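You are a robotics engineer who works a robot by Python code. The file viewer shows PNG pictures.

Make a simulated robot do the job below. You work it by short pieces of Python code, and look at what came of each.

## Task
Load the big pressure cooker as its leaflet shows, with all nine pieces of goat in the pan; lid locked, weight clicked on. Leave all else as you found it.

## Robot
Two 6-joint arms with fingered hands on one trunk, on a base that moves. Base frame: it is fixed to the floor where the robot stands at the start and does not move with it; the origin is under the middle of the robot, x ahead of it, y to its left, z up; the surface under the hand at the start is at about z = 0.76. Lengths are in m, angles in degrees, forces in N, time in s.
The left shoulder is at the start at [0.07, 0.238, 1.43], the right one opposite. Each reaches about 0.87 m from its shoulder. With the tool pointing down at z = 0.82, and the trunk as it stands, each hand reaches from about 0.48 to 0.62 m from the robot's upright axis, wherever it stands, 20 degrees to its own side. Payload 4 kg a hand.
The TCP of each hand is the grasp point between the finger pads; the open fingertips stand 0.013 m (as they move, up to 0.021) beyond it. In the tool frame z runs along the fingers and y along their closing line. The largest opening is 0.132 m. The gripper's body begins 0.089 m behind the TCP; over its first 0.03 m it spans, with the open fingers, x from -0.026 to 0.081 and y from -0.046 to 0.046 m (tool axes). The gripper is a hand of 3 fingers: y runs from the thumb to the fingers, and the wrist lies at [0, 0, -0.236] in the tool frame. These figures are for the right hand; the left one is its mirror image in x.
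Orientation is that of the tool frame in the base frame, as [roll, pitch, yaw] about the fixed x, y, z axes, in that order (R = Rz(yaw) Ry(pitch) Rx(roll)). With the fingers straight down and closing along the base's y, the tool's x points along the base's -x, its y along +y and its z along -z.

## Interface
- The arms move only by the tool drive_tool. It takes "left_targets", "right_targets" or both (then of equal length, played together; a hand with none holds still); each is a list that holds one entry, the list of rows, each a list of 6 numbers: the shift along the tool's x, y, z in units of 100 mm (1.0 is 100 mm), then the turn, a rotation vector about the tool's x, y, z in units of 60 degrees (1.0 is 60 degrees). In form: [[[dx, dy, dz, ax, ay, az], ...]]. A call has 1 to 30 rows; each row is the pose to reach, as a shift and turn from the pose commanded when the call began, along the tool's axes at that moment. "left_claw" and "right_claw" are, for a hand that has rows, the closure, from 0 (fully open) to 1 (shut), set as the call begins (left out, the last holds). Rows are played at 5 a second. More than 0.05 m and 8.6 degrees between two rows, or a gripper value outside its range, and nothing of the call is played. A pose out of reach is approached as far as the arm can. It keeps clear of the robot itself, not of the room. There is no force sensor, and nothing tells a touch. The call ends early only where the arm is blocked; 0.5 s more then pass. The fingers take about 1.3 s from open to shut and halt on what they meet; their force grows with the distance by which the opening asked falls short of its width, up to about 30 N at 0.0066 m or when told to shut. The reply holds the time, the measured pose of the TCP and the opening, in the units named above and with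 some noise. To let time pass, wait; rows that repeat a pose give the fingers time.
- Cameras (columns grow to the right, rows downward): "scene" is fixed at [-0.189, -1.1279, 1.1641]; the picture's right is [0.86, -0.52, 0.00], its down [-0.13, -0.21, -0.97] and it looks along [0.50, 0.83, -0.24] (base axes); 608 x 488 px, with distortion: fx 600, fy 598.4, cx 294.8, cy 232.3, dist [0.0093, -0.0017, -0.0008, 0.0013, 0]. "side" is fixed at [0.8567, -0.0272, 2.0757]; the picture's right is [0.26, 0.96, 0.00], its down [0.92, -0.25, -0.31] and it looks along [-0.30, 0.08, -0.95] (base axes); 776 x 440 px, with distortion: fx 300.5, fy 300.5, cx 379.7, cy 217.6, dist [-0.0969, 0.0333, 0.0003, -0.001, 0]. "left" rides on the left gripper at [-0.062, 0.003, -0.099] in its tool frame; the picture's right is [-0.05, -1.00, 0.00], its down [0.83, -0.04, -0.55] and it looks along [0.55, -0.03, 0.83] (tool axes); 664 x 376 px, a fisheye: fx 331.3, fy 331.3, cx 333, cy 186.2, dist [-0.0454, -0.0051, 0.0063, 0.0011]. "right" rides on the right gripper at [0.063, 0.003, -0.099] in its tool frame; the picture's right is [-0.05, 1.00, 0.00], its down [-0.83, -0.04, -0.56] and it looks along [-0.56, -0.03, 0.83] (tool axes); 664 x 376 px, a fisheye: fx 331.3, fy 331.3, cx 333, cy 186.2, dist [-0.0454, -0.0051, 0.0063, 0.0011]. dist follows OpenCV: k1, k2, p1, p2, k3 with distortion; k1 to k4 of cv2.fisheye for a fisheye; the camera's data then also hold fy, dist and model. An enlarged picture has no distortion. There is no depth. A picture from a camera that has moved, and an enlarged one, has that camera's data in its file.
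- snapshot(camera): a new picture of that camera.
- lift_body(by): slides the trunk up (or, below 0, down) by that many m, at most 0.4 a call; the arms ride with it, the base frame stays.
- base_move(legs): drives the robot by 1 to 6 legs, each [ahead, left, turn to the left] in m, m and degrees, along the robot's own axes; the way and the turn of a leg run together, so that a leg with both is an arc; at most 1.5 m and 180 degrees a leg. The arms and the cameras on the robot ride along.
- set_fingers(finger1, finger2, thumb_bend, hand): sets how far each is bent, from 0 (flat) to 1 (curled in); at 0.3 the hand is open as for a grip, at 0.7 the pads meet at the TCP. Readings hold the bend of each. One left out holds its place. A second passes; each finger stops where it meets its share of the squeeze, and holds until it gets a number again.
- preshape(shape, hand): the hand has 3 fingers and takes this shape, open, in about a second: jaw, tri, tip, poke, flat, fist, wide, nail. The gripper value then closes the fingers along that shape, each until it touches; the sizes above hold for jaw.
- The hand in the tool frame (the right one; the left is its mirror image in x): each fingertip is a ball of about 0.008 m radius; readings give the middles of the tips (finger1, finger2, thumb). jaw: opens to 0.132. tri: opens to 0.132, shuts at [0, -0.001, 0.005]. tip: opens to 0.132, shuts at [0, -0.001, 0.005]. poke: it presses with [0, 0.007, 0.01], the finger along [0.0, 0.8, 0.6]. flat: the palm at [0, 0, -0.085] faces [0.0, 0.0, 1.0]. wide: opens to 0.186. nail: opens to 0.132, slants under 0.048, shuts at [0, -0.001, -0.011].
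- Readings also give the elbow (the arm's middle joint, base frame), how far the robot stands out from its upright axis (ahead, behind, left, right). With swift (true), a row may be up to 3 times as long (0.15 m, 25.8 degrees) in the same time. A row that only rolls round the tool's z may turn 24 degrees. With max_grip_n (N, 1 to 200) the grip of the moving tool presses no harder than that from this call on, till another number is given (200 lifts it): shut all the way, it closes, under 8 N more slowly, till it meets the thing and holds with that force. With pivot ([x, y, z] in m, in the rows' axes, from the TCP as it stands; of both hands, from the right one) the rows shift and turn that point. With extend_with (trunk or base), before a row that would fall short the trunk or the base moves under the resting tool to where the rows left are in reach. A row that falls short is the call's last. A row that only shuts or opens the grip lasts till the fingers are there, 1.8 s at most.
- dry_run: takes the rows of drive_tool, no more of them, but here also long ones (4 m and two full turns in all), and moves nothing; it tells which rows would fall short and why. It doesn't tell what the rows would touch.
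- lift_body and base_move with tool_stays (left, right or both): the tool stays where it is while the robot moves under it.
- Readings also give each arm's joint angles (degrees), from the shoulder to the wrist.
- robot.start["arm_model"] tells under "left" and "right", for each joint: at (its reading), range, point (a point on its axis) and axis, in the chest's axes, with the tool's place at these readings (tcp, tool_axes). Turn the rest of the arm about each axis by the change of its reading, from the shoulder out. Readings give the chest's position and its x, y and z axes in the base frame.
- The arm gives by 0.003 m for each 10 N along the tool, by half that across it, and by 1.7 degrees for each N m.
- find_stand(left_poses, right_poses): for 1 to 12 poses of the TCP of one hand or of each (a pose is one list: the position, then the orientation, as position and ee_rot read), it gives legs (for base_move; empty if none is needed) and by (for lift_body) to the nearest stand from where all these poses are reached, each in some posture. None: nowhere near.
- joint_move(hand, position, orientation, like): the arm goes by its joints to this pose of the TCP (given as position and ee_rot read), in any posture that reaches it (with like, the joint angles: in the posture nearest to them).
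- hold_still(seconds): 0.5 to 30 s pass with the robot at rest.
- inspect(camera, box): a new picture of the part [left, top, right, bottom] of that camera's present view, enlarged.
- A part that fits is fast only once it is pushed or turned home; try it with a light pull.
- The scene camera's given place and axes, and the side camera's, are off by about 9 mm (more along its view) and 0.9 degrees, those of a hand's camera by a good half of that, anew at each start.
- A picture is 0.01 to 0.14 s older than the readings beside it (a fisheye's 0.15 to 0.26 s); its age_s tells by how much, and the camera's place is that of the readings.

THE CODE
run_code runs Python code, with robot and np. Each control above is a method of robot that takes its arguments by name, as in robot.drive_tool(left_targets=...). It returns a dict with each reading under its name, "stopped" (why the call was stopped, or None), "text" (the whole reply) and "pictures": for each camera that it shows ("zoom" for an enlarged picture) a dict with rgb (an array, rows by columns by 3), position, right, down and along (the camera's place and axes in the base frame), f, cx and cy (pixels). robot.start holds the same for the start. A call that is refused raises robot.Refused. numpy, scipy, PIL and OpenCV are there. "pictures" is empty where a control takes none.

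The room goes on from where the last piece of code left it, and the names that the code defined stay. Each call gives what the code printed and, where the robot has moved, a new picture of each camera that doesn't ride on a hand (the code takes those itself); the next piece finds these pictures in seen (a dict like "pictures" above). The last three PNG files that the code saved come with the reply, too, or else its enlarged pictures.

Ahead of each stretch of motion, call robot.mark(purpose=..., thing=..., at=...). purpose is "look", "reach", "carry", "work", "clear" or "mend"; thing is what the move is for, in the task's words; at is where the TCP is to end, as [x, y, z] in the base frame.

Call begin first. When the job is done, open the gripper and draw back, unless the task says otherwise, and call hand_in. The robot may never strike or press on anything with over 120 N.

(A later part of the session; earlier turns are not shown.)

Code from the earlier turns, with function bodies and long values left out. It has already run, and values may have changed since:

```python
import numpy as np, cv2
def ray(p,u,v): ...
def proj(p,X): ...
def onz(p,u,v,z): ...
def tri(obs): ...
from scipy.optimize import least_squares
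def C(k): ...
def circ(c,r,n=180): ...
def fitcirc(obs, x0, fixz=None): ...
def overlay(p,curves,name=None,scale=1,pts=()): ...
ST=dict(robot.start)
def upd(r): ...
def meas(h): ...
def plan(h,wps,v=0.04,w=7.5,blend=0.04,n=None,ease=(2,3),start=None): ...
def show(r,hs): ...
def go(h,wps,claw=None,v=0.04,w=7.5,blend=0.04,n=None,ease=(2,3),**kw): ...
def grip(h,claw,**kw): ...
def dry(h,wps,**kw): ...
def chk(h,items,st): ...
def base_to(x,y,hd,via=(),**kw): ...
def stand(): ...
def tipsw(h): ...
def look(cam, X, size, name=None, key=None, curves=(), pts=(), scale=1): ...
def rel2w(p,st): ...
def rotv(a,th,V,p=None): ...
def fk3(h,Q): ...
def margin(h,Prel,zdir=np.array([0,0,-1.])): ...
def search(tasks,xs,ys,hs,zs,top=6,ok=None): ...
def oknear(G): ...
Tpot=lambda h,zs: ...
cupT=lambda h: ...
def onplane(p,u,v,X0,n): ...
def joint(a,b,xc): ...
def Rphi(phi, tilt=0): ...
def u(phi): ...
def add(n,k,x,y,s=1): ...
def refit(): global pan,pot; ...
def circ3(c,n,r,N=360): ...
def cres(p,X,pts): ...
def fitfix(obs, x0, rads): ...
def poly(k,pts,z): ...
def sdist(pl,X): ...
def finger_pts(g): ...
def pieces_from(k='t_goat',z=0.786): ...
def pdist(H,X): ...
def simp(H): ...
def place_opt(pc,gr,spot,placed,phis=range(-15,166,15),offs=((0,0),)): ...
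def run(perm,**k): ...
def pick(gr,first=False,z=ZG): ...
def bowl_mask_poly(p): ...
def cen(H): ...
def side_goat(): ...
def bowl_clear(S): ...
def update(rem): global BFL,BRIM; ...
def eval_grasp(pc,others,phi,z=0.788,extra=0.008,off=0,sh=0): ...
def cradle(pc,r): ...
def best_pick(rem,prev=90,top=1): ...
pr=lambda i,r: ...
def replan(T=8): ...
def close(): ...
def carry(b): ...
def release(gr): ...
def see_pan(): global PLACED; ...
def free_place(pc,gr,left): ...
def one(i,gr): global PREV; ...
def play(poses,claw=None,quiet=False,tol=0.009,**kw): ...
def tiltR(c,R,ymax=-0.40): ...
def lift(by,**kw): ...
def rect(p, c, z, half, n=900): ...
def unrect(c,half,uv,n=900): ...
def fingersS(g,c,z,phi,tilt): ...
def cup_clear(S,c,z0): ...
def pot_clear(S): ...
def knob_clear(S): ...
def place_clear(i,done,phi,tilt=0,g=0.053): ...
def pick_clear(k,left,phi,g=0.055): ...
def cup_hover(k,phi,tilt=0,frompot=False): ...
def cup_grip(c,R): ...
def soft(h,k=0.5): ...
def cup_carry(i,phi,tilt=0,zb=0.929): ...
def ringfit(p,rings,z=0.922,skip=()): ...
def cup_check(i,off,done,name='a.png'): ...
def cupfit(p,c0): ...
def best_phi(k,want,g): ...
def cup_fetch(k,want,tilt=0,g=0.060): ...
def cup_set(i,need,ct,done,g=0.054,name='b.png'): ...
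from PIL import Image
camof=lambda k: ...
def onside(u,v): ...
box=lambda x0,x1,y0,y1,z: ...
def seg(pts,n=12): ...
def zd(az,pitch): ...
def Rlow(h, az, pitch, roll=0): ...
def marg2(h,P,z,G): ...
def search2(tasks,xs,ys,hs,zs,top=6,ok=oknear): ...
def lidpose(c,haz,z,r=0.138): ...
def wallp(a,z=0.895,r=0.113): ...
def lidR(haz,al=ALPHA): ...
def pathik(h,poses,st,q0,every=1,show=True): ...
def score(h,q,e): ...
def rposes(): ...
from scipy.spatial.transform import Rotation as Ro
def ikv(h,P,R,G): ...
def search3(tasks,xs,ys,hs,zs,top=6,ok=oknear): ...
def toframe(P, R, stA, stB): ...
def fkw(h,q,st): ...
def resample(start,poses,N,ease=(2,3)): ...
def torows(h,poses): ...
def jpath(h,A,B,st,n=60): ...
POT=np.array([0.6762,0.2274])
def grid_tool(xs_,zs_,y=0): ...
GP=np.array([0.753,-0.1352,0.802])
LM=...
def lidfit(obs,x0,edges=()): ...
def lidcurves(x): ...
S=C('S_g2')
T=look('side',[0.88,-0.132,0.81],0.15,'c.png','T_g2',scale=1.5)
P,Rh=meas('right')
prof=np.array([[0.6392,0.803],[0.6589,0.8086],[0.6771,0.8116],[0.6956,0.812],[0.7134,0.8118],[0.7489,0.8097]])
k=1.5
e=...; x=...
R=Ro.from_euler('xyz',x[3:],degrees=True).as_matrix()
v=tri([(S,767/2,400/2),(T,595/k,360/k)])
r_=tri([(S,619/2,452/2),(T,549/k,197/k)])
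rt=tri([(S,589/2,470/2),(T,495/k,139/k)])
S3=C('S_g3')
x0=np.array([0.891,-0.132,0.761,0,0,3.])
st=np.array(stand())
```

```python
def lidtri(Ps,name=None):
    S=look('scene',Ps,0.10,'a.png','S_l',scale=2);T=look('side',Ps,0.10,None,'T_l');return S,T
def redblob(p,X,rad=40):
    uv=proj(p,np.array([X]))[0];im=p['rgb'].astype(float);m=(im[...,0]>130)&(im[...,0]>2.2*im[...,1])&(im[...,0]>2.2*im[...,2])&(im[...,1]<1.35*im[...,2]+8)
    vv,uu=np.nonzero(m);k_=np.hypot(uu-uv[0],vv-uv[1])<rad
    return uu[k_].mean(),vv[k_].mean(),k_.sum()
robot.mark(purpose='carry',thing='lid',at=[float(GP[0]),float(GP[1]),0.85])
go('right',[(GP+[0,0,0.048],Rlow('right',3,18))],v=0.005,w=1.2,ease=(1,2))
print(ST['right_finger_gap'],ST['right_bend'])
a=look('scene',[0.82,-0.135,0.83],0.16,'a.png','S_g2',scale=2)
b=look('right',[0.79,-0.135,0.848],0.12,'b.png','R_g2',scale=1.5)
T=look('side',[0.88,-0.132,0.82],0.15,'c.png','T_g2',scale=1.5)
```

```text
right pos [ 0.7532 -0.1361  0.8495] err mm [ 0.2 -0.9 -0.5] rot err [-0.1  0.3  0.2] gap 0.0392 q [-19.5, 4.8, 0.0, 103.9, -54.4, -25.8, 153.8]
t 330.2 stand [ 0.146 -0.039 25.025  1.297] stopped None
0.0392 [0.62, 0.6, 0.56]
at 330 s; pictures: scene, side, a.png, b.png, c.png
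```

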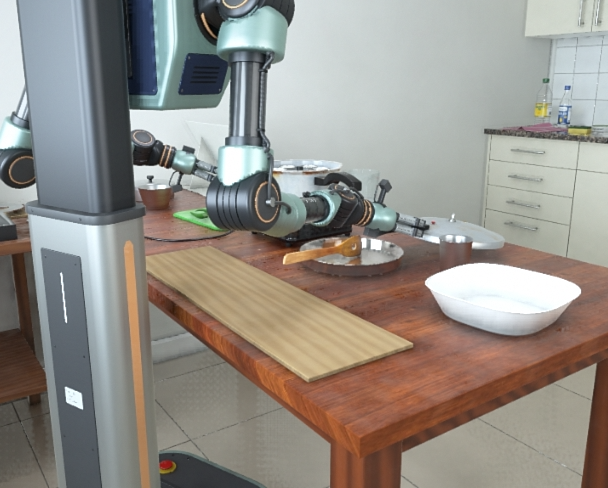

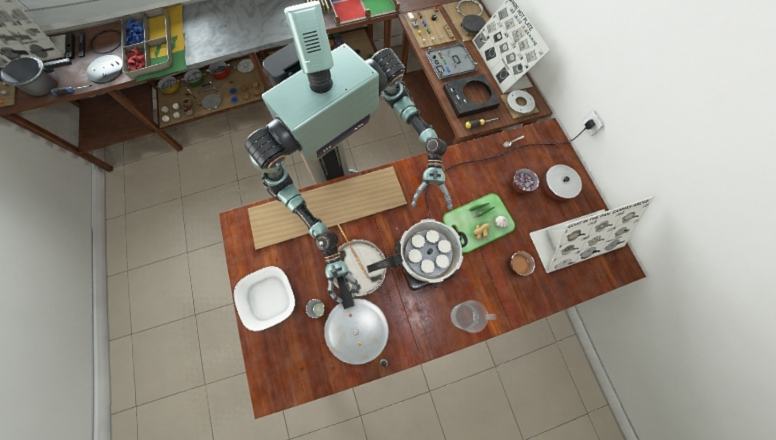

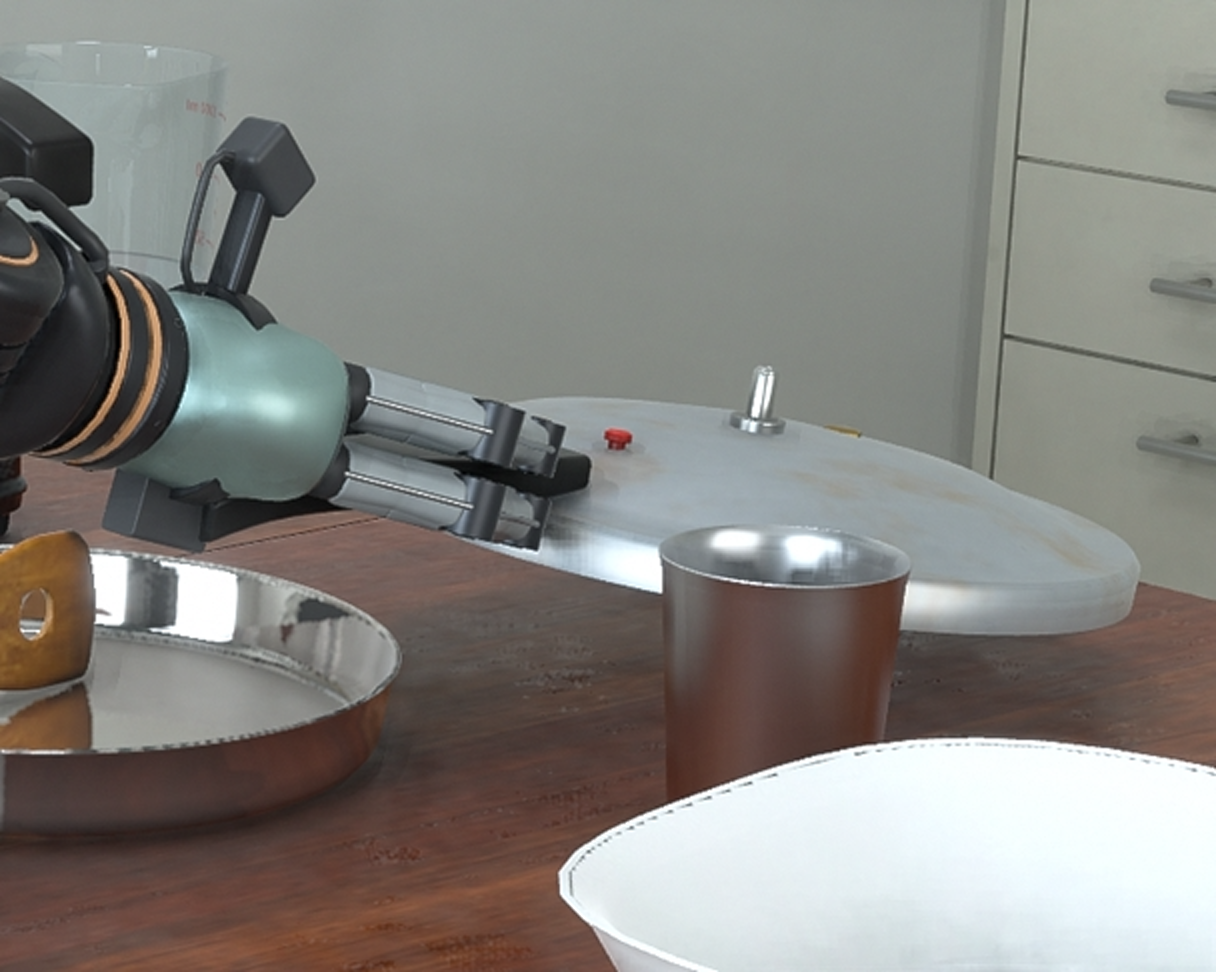

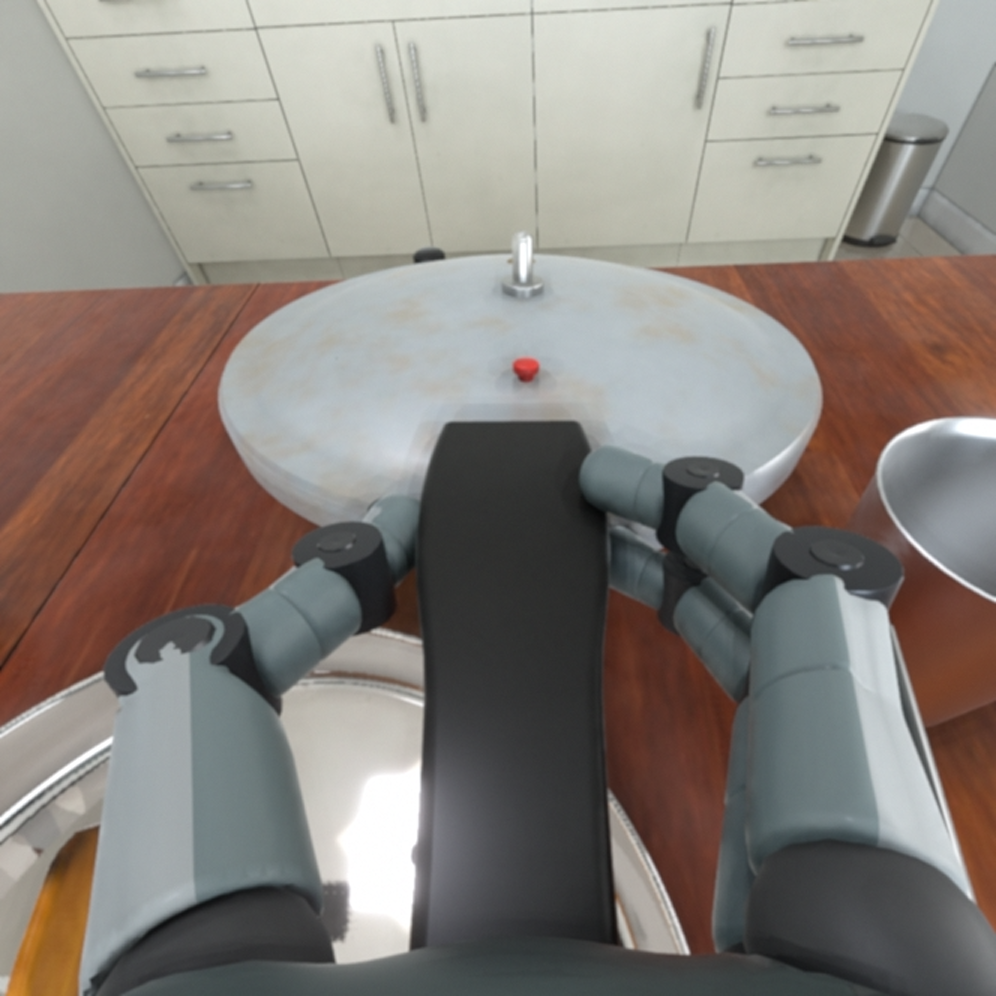

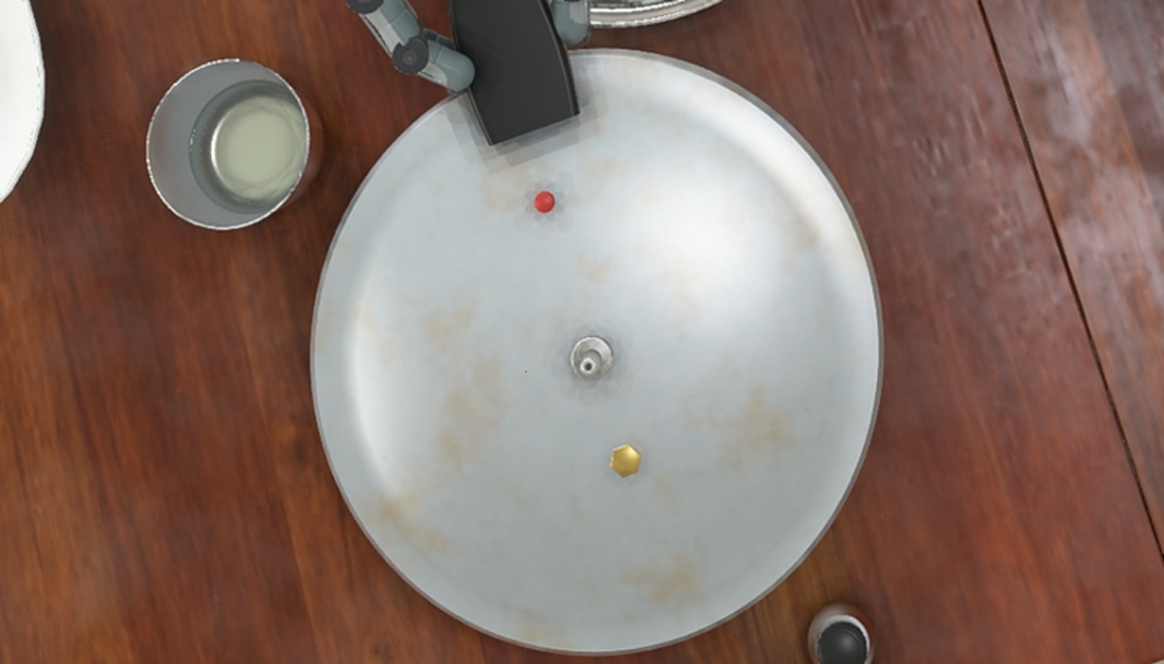

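```python
S0=C('S_lid');T0=C('T_lid3')
bot=[(640,553),(690,563),(740,571),(930,576),(1040,571),(1075,556),(1088,540)]
side_pts=[(199,232),(216,143),(256,81),(430,22),(500,52),(560,122),(584,212),(566,302),(500,388),(392,429),(290,403),(222,325)]
print(fitcirc([(S0,[(u_/2,v_/2) for u_,v_ in bot]),(T0,side_pts)],[0.89,-0.132,0.772,0.126]))
print('vent',tri([(S0,817/2,396/2),(T0,387,225)]),'red',tri([(S0,712/2,450/2),(T0,359,117)]))
S=C('S_g2');T=C('T_g2')
v=tri([(S,763/2,369/2),(T,588/k,367/k)]);r_=tri([(S,618/2,432/2),(T,544/k,202/k)]);rt=tri([(S,589/2,456/2),(T,491/k,145/k)])
print(v,r_,rt,sep='\n')
```

```text
(array([ 0.8886, -0.1326,  0.7727,  0.1264]), 1.3001078652725246)
vent (array([ 0.8911, -0.1317,  0.8234]), [0.00010744356311751744, 0.00010744356311754239]) red (array([ 0.8229, -0.1344,  0.8079]), [0.0002962641294401915, 0.00029626412943983127])
(array([ 0.8917, -0.1312,  0.8615]), [0.000768579817114738, 0.0007685798171147303])
(array([ 0.8221, -0.135 ,  0.8498]), [9.04253554239939e-06, 9.042535542621115e-06])
(array([ 0.7927, -0.152 ,  0.8491]), [8.012250847651788e-05, 8.012250847669119e-05])
at 330 s; pictures: none, as the robot has not moved
```

```python
LM.update({'vent':[0,0,0.0625],'red':[-0.0682,0,0.0468],'rootR':[-0.0984,-0.0153,0.0446]})
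def lidcurves(x):
    R=Ro.from_euler('xyz',x[3:],degrees=True).as_matrix()
    return [x[:3]+circ([0,0,0.0117],0.1258,90)@R.T,x[:3]+circ([0,0,0.027],0.1258,90)@R.T,x[:3]+np.array(list(LM.values()))@R.T]
def outline(p,x,z=0.02,r=0.1258,angs=np.arange(-150,151,10),w=0.005):
    # strongest bright-to-dark step along radial lines
    R=Ro.from_euler('xyz',x[3:],degrees=True).as_matrix();im=p['rgb'].astype(np.float32);g=im[...,2]+im[...,1]-im[...,0]*0.8;out=[]
    for a in np.radians(angs):
        rr=np.linspace(r-w,r+w,61);Q=proj(p,x[:3]+np.stack([rr*np.cos(a),rr*np.sin(a),0*rr+z],1)@R.T).astype(np.float32)
        if (Q<1).any() or (Q[:,0]>g.shape[1]-2).any() or (Q[:,1]>g.shape[0]-2).any(): continue
        s=cv2.remap(g,Q[None,:,0],Q[None,:,1],cv2.INTER_LINEAR)[0];thr=s[-5:].mean()+18
        i=np.where(s>thr)[0]
        if len(i) and i.max()<58: out.append(tuple(Q[i.max()]))
    return out
o=outline(T0,np.array([0.891,-0.132,0.761,0,0,3.]));print(fitcirc([(T0,o)],[0.89,-0.132,0.78,0.126],fixz=0.78))
x=np.array([0.888,-0.131,0.798,3,3.2,3.])
o=outline(T,x,w=0.008)
x,e=lidfit([(S,'vent',763/2,369/2),(S,'red',618/2,432/2),(S,'rootR',589/2,456/2),(T,'vent',588/k,367/k),(T,'red',544/k,202/k),(T,'brass',625/k,461/k),(T,'rootR',491/k,145/k)],x,[(S,0.0117,0.1258,[(920/2,630/2),(1030/2,635/2),(1100/2,627/2),(640/2,590/2),(560/2,570/2)]),(T,0.02,0.1258,o)])
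print(x.round(4),e)
overlay(S,lidcurves(x),'a.png',2);overlay(T,lidcurves(x),'b.png',1.5)
```

```text
(array([ 0.8878, -0.1314,  0.78  ,  0.1269]), 0.4346551857698006)
[ 0.8841 -0.1291  0.7975  3.2388  5.5857  3.5405] 1.2466618758022434
at 330 s; pictures: a.png, b.png
```

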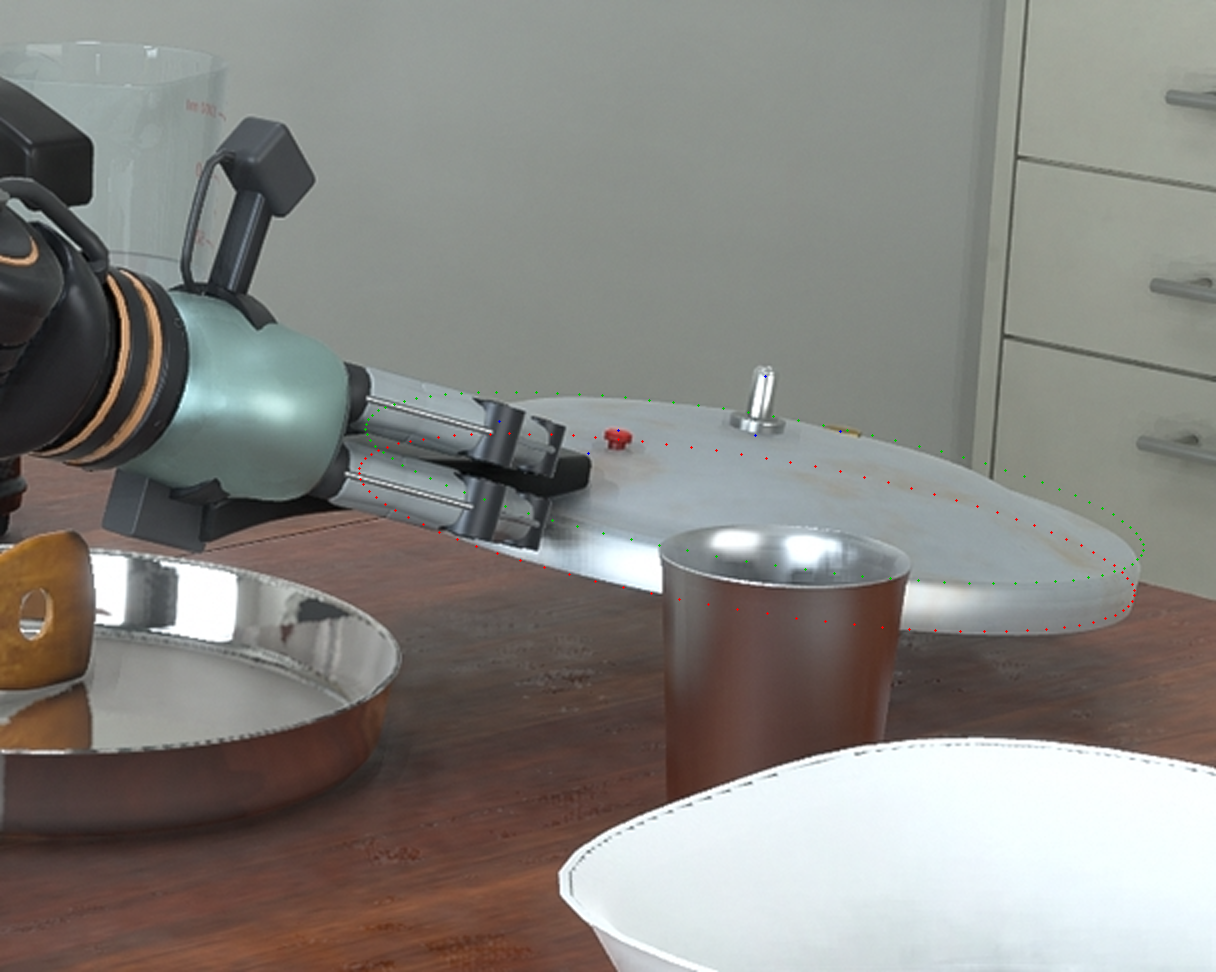

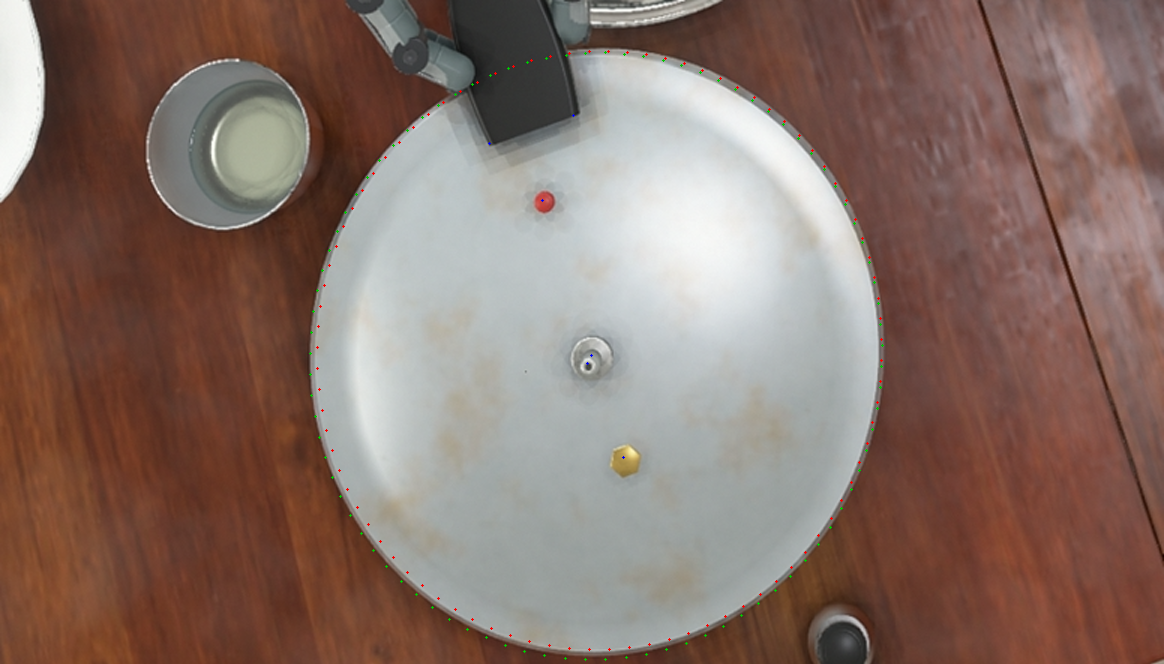

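```python
def setlid(x):
    global HL
    P,Rh=meas('right');Rl=Ro.from_euler('xyz',x[3:],degrees=True).as_matrix()
    HL=(Rl.T@(P-x[:3]),Rl.T@Rh)   # hand in the lid's frame
def hand4lid(c,yaw,pitch=0,roll=0):
    Rl=Ro.from_euler('xyz',[roll,pitch,yaw],degrees=True).as_matrix();return np.array(c)+Rl@HL[0],Rl@HL[1]
setlid(np.array([0.8845,-0.1295,0.7975,2.8,5.0,3.4]));print(HL[0])
st=np.array(stand())
def carry_path(bulge,n=80,zt=0.995):
    c0=np.array([0.8845,-0.1295]);y0=3.4;y1=121.;out=[]
    for t in np.linspace(0,1,n+1)[1:]:
        zz=np.clip(t/0.42,0,1);z=0.7975+(zt-0.7975)*np.sin(zz*np.pi/2)
        s=np.clip((t-0.17)/0.83,0,1);s=(np.sqrt(s*s+0.02)-np.sqrt(0.02))/(np.sqrt(1.02)-np.sqrt(0.02))
        lv=1-np.clip(t/0.3,0,1)
        c=c0+(POT-c0)*s+bulge*np.sin(np.pi*s)*np.array([0.87,0.5])
        out.append(hand4lid([*c,z],y0+(y1-y0)*s,5*lv,2.8*lv)+(np.array([*c,z]),))
    return out
for b_ in (0.0,0.05,0.10):
    print('bulge',b_)
    for P,R,c in carry_path(b_)[3::6]+carry_path(b_)[-1:]:
        q,s=ikv('right',P,R,st[None]);print('  ',c.round(3),P.round(3),q.round(0),s.round(0))
```

```text
[-0.1355  0.0032  0.0402]
bulge 0.0
   [ 0.884 -0.13   0.834] [ 0.752 -0.136  0.884] [[-20.   5.  -0. 110. -48. -29. 146.]] [14.]
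   [ 0.884 -0.13   0.887] [ 0.751 -0.135  0.934] [[-21.   6.  -0. 118. -41. -34. 137.]] [15.]
   [ 0.883 -0.128  0.932] [ 0.749 -0.135  0.976] [[-21.   7.  -0. 125. -36. -39. 130.]] [16.]
   [ 0.873 -0.11   0.967] [ 0.739 -0.13   1.008] [[-23.  14.  -0. 131. -27. -40. 127.]] [13.]
   [ 0.856 -0.081  0.988] [ 0.727 -0.123  1.029] [[-27.  30.  -0. 135. -20. -38. 134.]] [9.]
   [ 0.837 -0.049  0.995] [ 0.718 -0.114  1.035] [[-32.  50.  -0. 136. -22. -32. 152.]] [8.]
   [ 0.817 -0.014  0.995] [ 0.713 -0.101  1.035] [[-36.  67.  -0. 132. -36. -23. 178.]] [-6.]
   [0.797 0.021 0.995] [ 0.713 -0.085  1.035] [[ -34.   72.   -0.  127.  -56.  -10. -159.]] [-2.]
   [0.776 0.057 0.995] [ 0.715 -0.064  1.035] [[-23.  62.   0. 119. 119. -14.  21.]] [2.]
   [0.755 0.093 0.995] [ 0.72  -0.038  1.035] [[ -9.  49.   0. 110. 111. -40.  21.]] [28.]
   [0.733 0.13  0.995] [ 0.727 -0.006  1.035] [[  6.  37.   0.  98. 105. -63.  19.]] [39.]
   [0.712 0.166 0.995] [0.734 0.033 1.035] [[ 20.  26.   0.  84.  99. -82.  14.]] [32.]
   [0.69  0.203 0.995] [0.74  0.077 1.035] [[ 34.  17.   0.  66.  92. -96.   7.]] [19.]
   [0.676 0.227 0.995] [0.743 0.11  1.035] [[  45.   11.    0.   48.   85. -103.   -2.]] [12.]
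bulge 0.05
   [ 0.884 -0.13   0.834] [ 0.752 -0.136  0.884] [[-20.   5.  -0. 110. -48. -29. 146.]] [14.]
   [ 0.884 -0.13   0.887] [ 0.751 -0.135  0.934] [[-21.   6.  -0. 118. -41. -34. 137.]] [15.]
   [ 0.884 -0.127  0.932] [ 0.75  -0.134  0.976] [[-21.   7.  -0. 125. -36. -39. 130.]] [16.]
   [ 0.88  -0.105  0.967] [ 0.747 -0.126  1.008] [[-22.  13.  -0. 130. -27. -40. 126.]] [14.]
   [ 0.874 -0.071  0.988] [ 0.745 -0.113  1.029] [[-22.  26.  -0. 133. -16. -38. 127.]] [11.]
   [ 0.866 -0.032  0.995] [ 0.747 -0.097  1.035] [[-23.  39.  -0. 131.  -5. -31. 129.]] [13.]
   [0.854 0.007 0.995] [ 0.75  -0.08   1.035] [[-21.  48.   0. 126.  13. -21. 119.]] [9.]
   [0.839 0.045 0.995] [ 0.755 -0.061  1.035] [[-16.  49.   0. 120.  63. -18.  71.]] [6.]
   [0.819 0.082 0.995] [ 0.759 -0.039  1.035] [[ -8.  45.   0. 111.  94. -32.  37.]] [20.]
   [0.795 0.116 0.995] [ 0.761 -0.015  1.035] [[  3.  38.   0. 101. 101. -50.  25.]] [38.]
   [0.766 0.149 0.995] [0.76  0.013 1.035] [[ 14.  31.   0.  90. 100. -68.  19.]] [35.]
   [0.734 0.179 0.995] [0.757 0.045 1.035] [[ 25.  23.   0.  77.  96. -84.  13.]] [29.]
   [0.7   0.208 0.995] [0.75  0.082 1.035] [[ 36.  16.   0.  62.  91. -97.   5.]] [18.]
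   [0.676 0.227 0.995] [0.743 0.11  1.035] [[  45.   11.    0.   48.   85. -103.   -2.]] [12.]
bulge 0.1
   [ 0.884 -0.13   0.834] [ 0.752 -0.136  0.884] [[-20.   5.  -0. 110. -48. -29. 146.]] [14.]
   [ 0.884 -0.13   0.887] [ 0.751 -0.135  0.934] [[-21.   6.  -0. 118. -41. -34. 137.]] [15.]
   [ 0.885 -0.127  0.932] [ 0.751 -0.134  0.976] [[-21.   7.  -0. 125. -35. -39. 130.]] [16.]
   [ 0.888 -0.101  0.967] [ 0.754 -0.121  1.008] [[-20.  12.  -0. 129. -26. -40. 124.]] [15.]
   [ 0.892 -0.061  0.988] [ 0.763 -0.102  1.029] [[-18.  22.  -0. 130. -12. -39. 121.]] [14.]
   [ 0.894 -0.016  0.995] [ 0.775 -0.081  1.035] [[-15.  32.   0. 126.   5. -33. 114.]] [18.]
   [0.891 0.028 0.995] [ 0.787 -0.059  1.035] [[-11.  37.   0. 120.  32. -27.  92.]] [15.]
   [0.881 0.07  0.995] [ 0.797 -0.037  1.035] [[ -4.  37.   0. 112.  66. -30.  59.]] [18.]
   [0.862 0.107 0.995] [ 0.802 -0.014  1.035] [[  4.  35.   0. 102.  87. -42.  37.]] [30.]
   [0.835 0.139 0.995] [0.801 0.008 1.035] [[ 13.  31.   0.  92.  94. -57.  25.]] [36.]
   [0.799 0.168 0.995] [0.793 0.032 1.035] [[ 22.  26.   0.  81.  96. -72.  17.]] [31.]
   [0.757 0.192 0.995] [0.779 0.058 1.035] [[ 30.  21.   0.  70.  94. -85.  10.]] [25.]
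   [0.709 0.214 0.995] [0.759 0.088 1.035] [[ 39.  15.   0.  58.  89. -97.   3.]] [18.]
   [0.676 0.227 0.995] [0.743 0.11  1.035] [[  45.   11.    0.   48.   85. -103.   -2.]] [12.]
at 330 s; pictures: none, as the robot has not moved
```

```python
cp=carry_path(0.10,n=240)
N=30;kk=np.arange(N);pr=np.cumsum(np.minimum(1,np.minimum((kk+1)/2.5,(N-kk)/4.5)));pr/=pr[-1]
PR=[cp[max(0,int(round(t*240))-1)][:2] for t in pr]
print(max(np.degrees(Ro.from_matrix(a[1].T@b[1]).magnitude()) for a,b in zip(PR[:-1],PR[1:])),max(np.linalg.norm(a[0]-b[0]) for a,b in zip(PR[:-1],PR[1:])))
robot.mark(purpose='carry',thing='lid',at=[float(v) for v in PR[-1][0]])
play({'right':PR})
print(ST['right_finger_gap'],ST['right_bend'])
xl=np.array([*POT,0.995,0,0,121.])
a=look('scene',[*POT,1.0],0.15,'a.png','S_c',curves=lidcurves(xl),scale=2)
T=look('side',[*POT,1.01],0.15,'b.png','T_c',curves=lidcurves(xl),scale=1.5)
L=look('left',[*POT,0.99],0.16,None,'L_c');Image.fromarray(cv2.resize(L['rgb'][::-1,::-1],None,fx=1.8,fy=1.8,interpolation=cv2.INTER_CUBIC)).save('c.png')
```

```text
6.040331719301511 0.02438754194639388
right pos [0.7437 0.1102 1.0339] err mm [ 0.4  0.6 -1.3] rot err [-0.3 -0.1  0.1] gap 0.0331 q [44.5, 11.5, 0.0, 50.2, 85.3, -103.4, -0.8]
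t 336.9 stand [ 0.146 -0.038 25.025  1.296] stopped None
0.0331 [0.74, 0.58, 0.58]
at 337 s; pictures: scene, side, a.png, b.png, c.png
```

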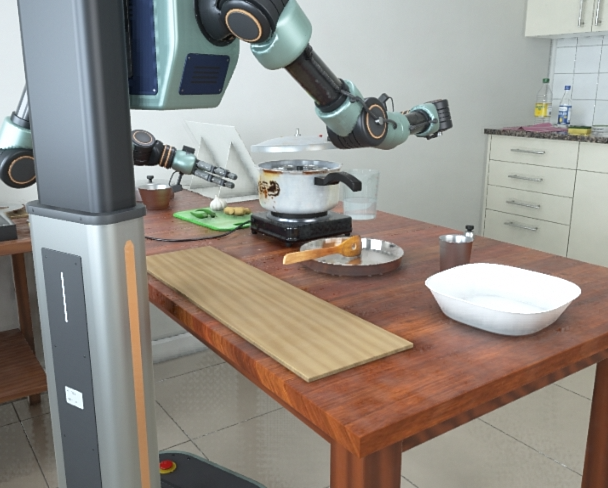

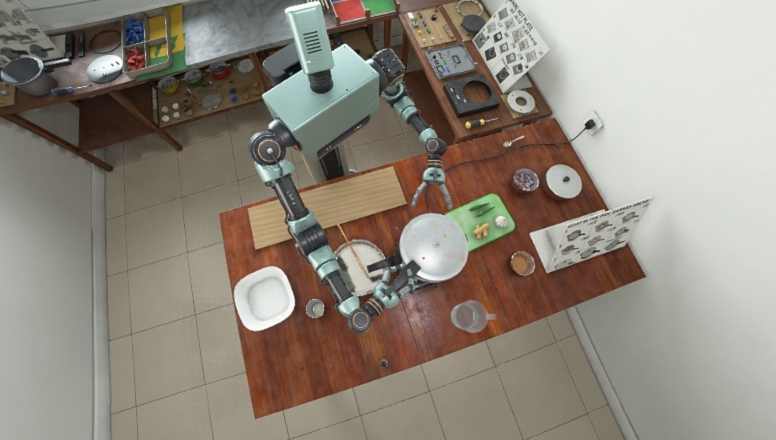

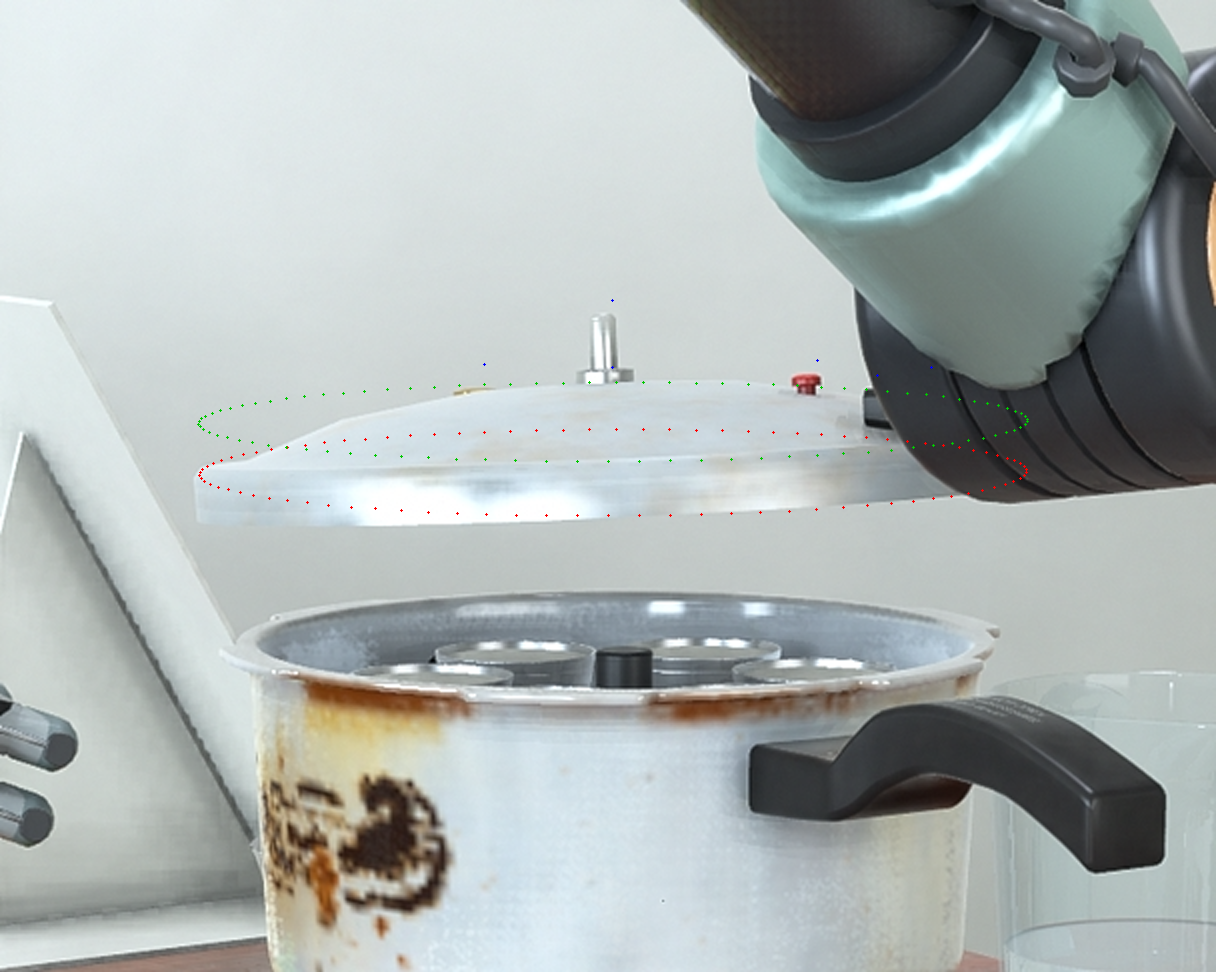

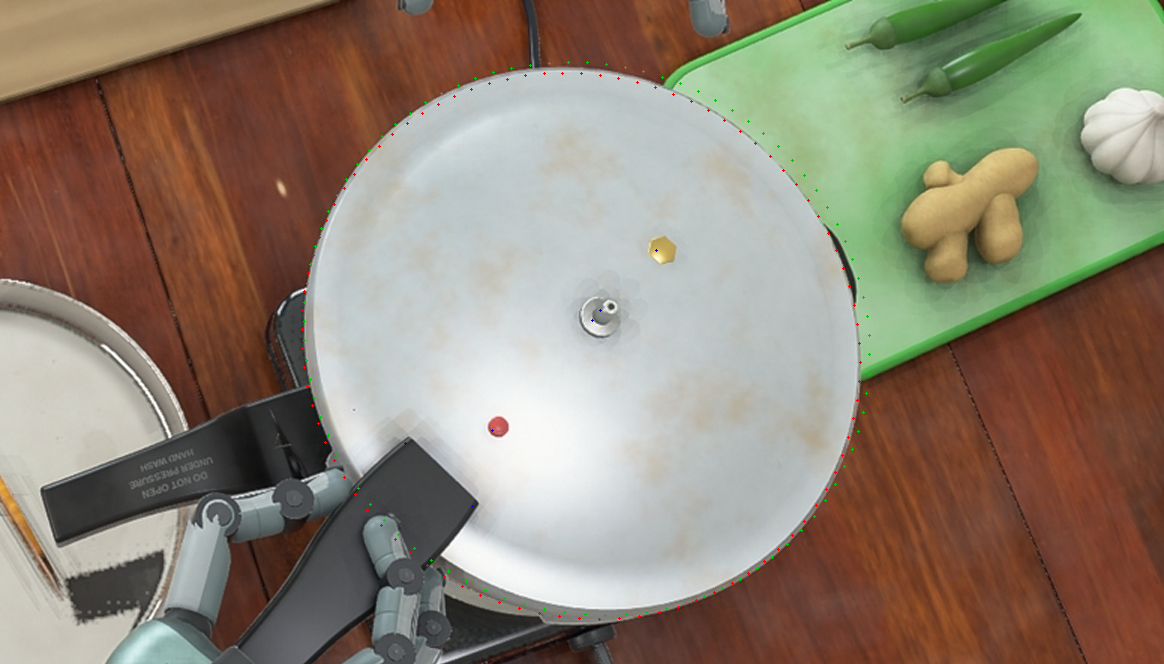

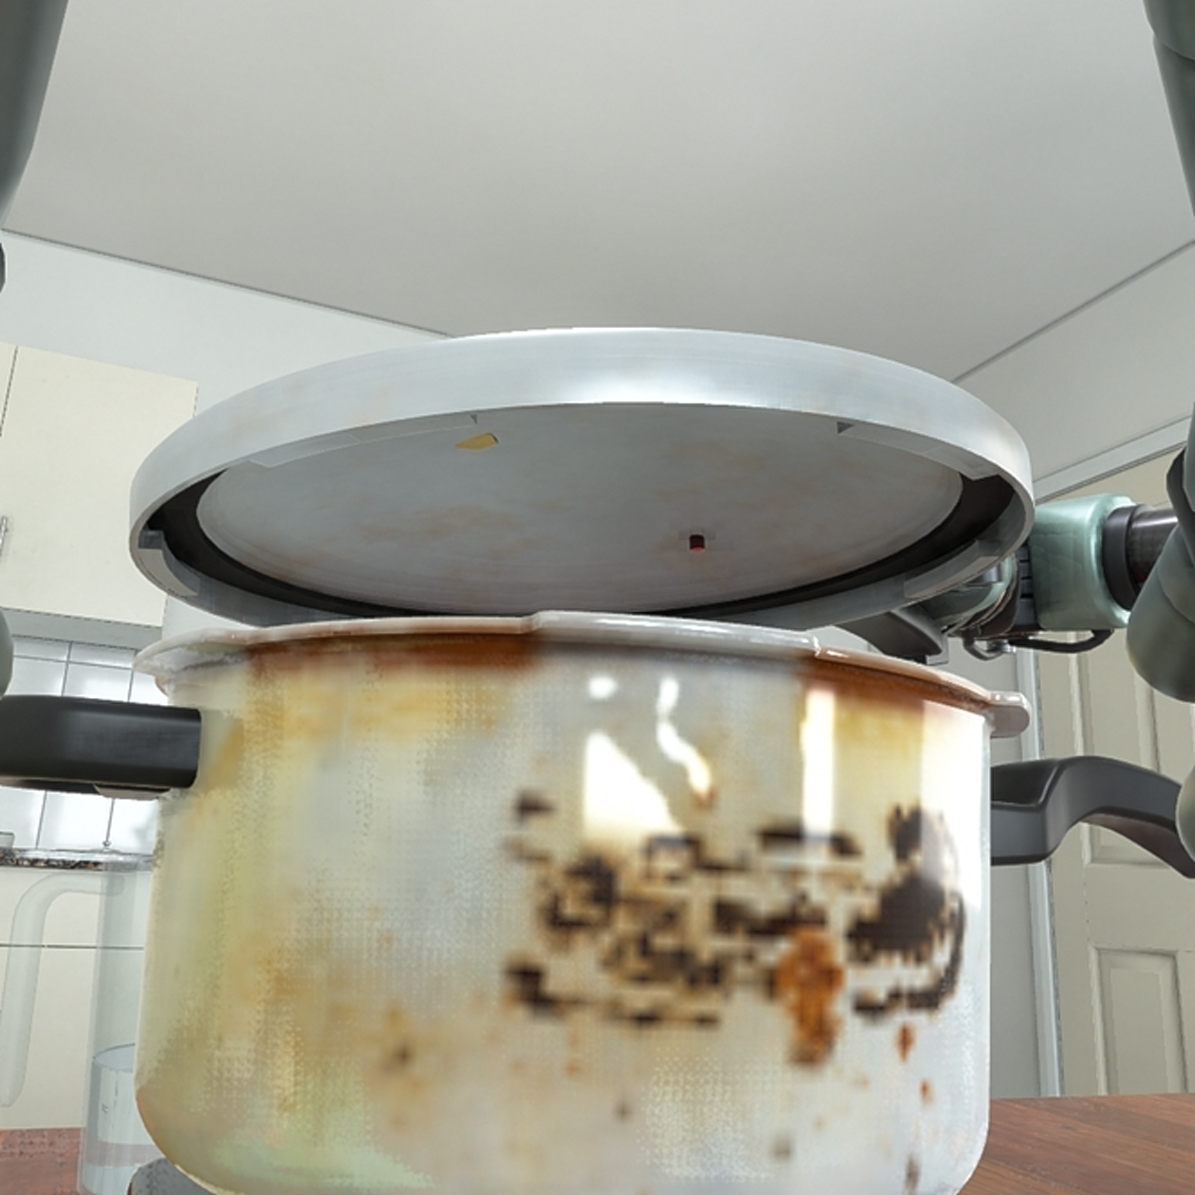

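```python
def flipshow(p,name,scale=1.8,curves=(),crop=None):
    im=cv2.resize(p['rgb'],None,fx=scale,fy=scale,interpolation=cv2.INTER_CUBIC).copy()
    cols=[(255,0,0),(0,200,0),(0,0,255),(255,0,255),(255,140,0)]
    for c,col in zip(curves,cols*3):
        for u_,v_ in proj(p,np.array(c)):
            if np.isfinite(u_+v_) and abs(u_)<5000 and abs(v_)<5000: cv2.circle(im,(int(round((u_+.5)*scale-.5)),int(round((v_+.5)*scale-.5))),1,col,-1)
    Image.fromarray(im[::-1,::-1]).save(name)
def unflip(p,u_,v_,scale=1.8):
    H,W=p['rgb'].shape[:2];return W-1-((u_+.5)/scale-.5),H-1-((v_+.5)/scale-.5)
S=C('S_c');T=C('T_c');L=C('L_c')
def ringres(x,edges,pts=()):
    R=Ro.from_euler('xyz',x[3:6],degrees=True).as_matrix();out=[]
    for p,z,r,uvs,side in edges:
        Q=x[:3]+circ([0,0,z],r,1440)@R.T;W=Q-p['position'];near=(Q-x[:3])[:,:2]@(p['position']-x[:3])[:2]>0
        for u_,v_ in uvs:
            d=ray(p,u_,v_);dist=np.linalg.norm(np.cross(W,d),axis=1)
            if side=='near': dist=dist+(~near)*1.
            i=dist.argmin();nn=np.cross(Q[(i+1)%1440]-Q[i-1],d);nn/=np.linalg.norm(nn);out.append(W[i]@nn*1000)
    for p,X,u_,v_ in pts: out+=list(np.cross(x[:3]+R@X-p['position'],ray(p,u_,v_))*1000)
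    return np.array(out)
def vedge(p,u_,v_,w=5):
    g=p['rgb'].astype(np.float32).mean(2);g=cv2.GaussianBlur(g,(0,0),0.8);u_=int(round(u_));v0=int(round(v_));s=g[v0-w:v0+w+1,u_-1:u_+2].mean(1);d=np.abs(np.diff(s));i=d.argmax()
    j=slice(max(i-1,0),i+2);return u_,v0-w+0.5+(d[j]*np.arange(len(d))[j]).sum()/d[j].sum()
sb=[vedge(S,u_/2,v_/2,3) for u_,v_ in [(205,522),(300,526),(400,526),(500,524),(600,521),(700,517),(800,511),(900,502)]]
lb=[unflip(L,*q) for q in [(400,418),(500,407),(600,402),(700,402),(800,410),(900,428),(980,460),(300,440),(200,478),(130,545),(160,588),(200,603),(260,617),(1000,565),(950,590),(1034,515)]]
tb=[(u_/1.5,v_/1.5) for u_,v_ in [(560,67),(640,78),(750,139),(860,360),(835,475),(760,570),(670,612),(305,320),(335,205),(420,108)]]
def f(x): return ringres(x,[(S,0,x[6],sb,'near'),(L,0,x[6],lb,''),(T,0.007,x[6],tb,'')])
s=least_squares(lambda y:f(np.array([*y[:5],121,y[5]])),[*POT,1.0,0,0,0.126],x_scale=[.01,.01,.01,1,1,.01]);print(s.x.round(4),s.fun.round(1))
xc=np.array([*s.x[:5],121]);R=Ro.from_euler('xyz',xc[3:],degrees=True).as_matrix()
for n,a,b in [('vent',(603,315),(610,306)),('red',(806,377),(498,426)),('base',(605,373),(599,316))]:
    X,e=tri([(S,a[0]/2,a[1]/2),(T,b[0]/1.5,b[1]/1.5)]);print(n,X.round(4),(R.T@(X-xc[:3])).round(4),np.round(e,4))
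print('brass',(R.T@(onz(T,663/1.5,249/1.5,1.030)-xc[:3])).round(4))
cur=[xc[:3]+circ([0,0,0],s.x[5],120)@R.T,xc[:3]+circ([0,0,0.0145],s.x[5],120)@R.T,circ([*POT,0.9545],0.1165,120),circ([*POT,0.9505],0.1228,120)]
flipshow(L,'a.png',1.8,cur);overlay(S,cur,'b.png',2);overlay(T,cur,'c.png',1.5)
```

```text
[0.6753 0.2295 0.9983 1.972  3.8119 0.1273] [ 0.2 -0.2  0.  -0.1 -0.2  0.   0.5  0.6  0.  -0.  -0.1 -0.4 -0.5 -0.5  0.5  0.6  1.7  0.6 -1.1  0.2  1.8 -0.1  0.   0.5  1.1  1.2 -0.2 -0.2 -0.5  0.7  0.8
 -0.2 -1.1  0.4]
vent [0.6758 0.2329 1.0528] [-0.001  -0.0003  0.0546] [0.0007 0.0007]
red [0.71   0.173  1.0366] [-0.0687  0.0005  0.0338] [0.0003 0.0003]
base [0.6756 0.2312 1.0355] [-0.0011  0.0002  0.0372] [0.0006 0.0006]
brass [ 0.0446 -0.0005  0.0348]
at 337 s; pictures: a.png, b.png, c.png
```

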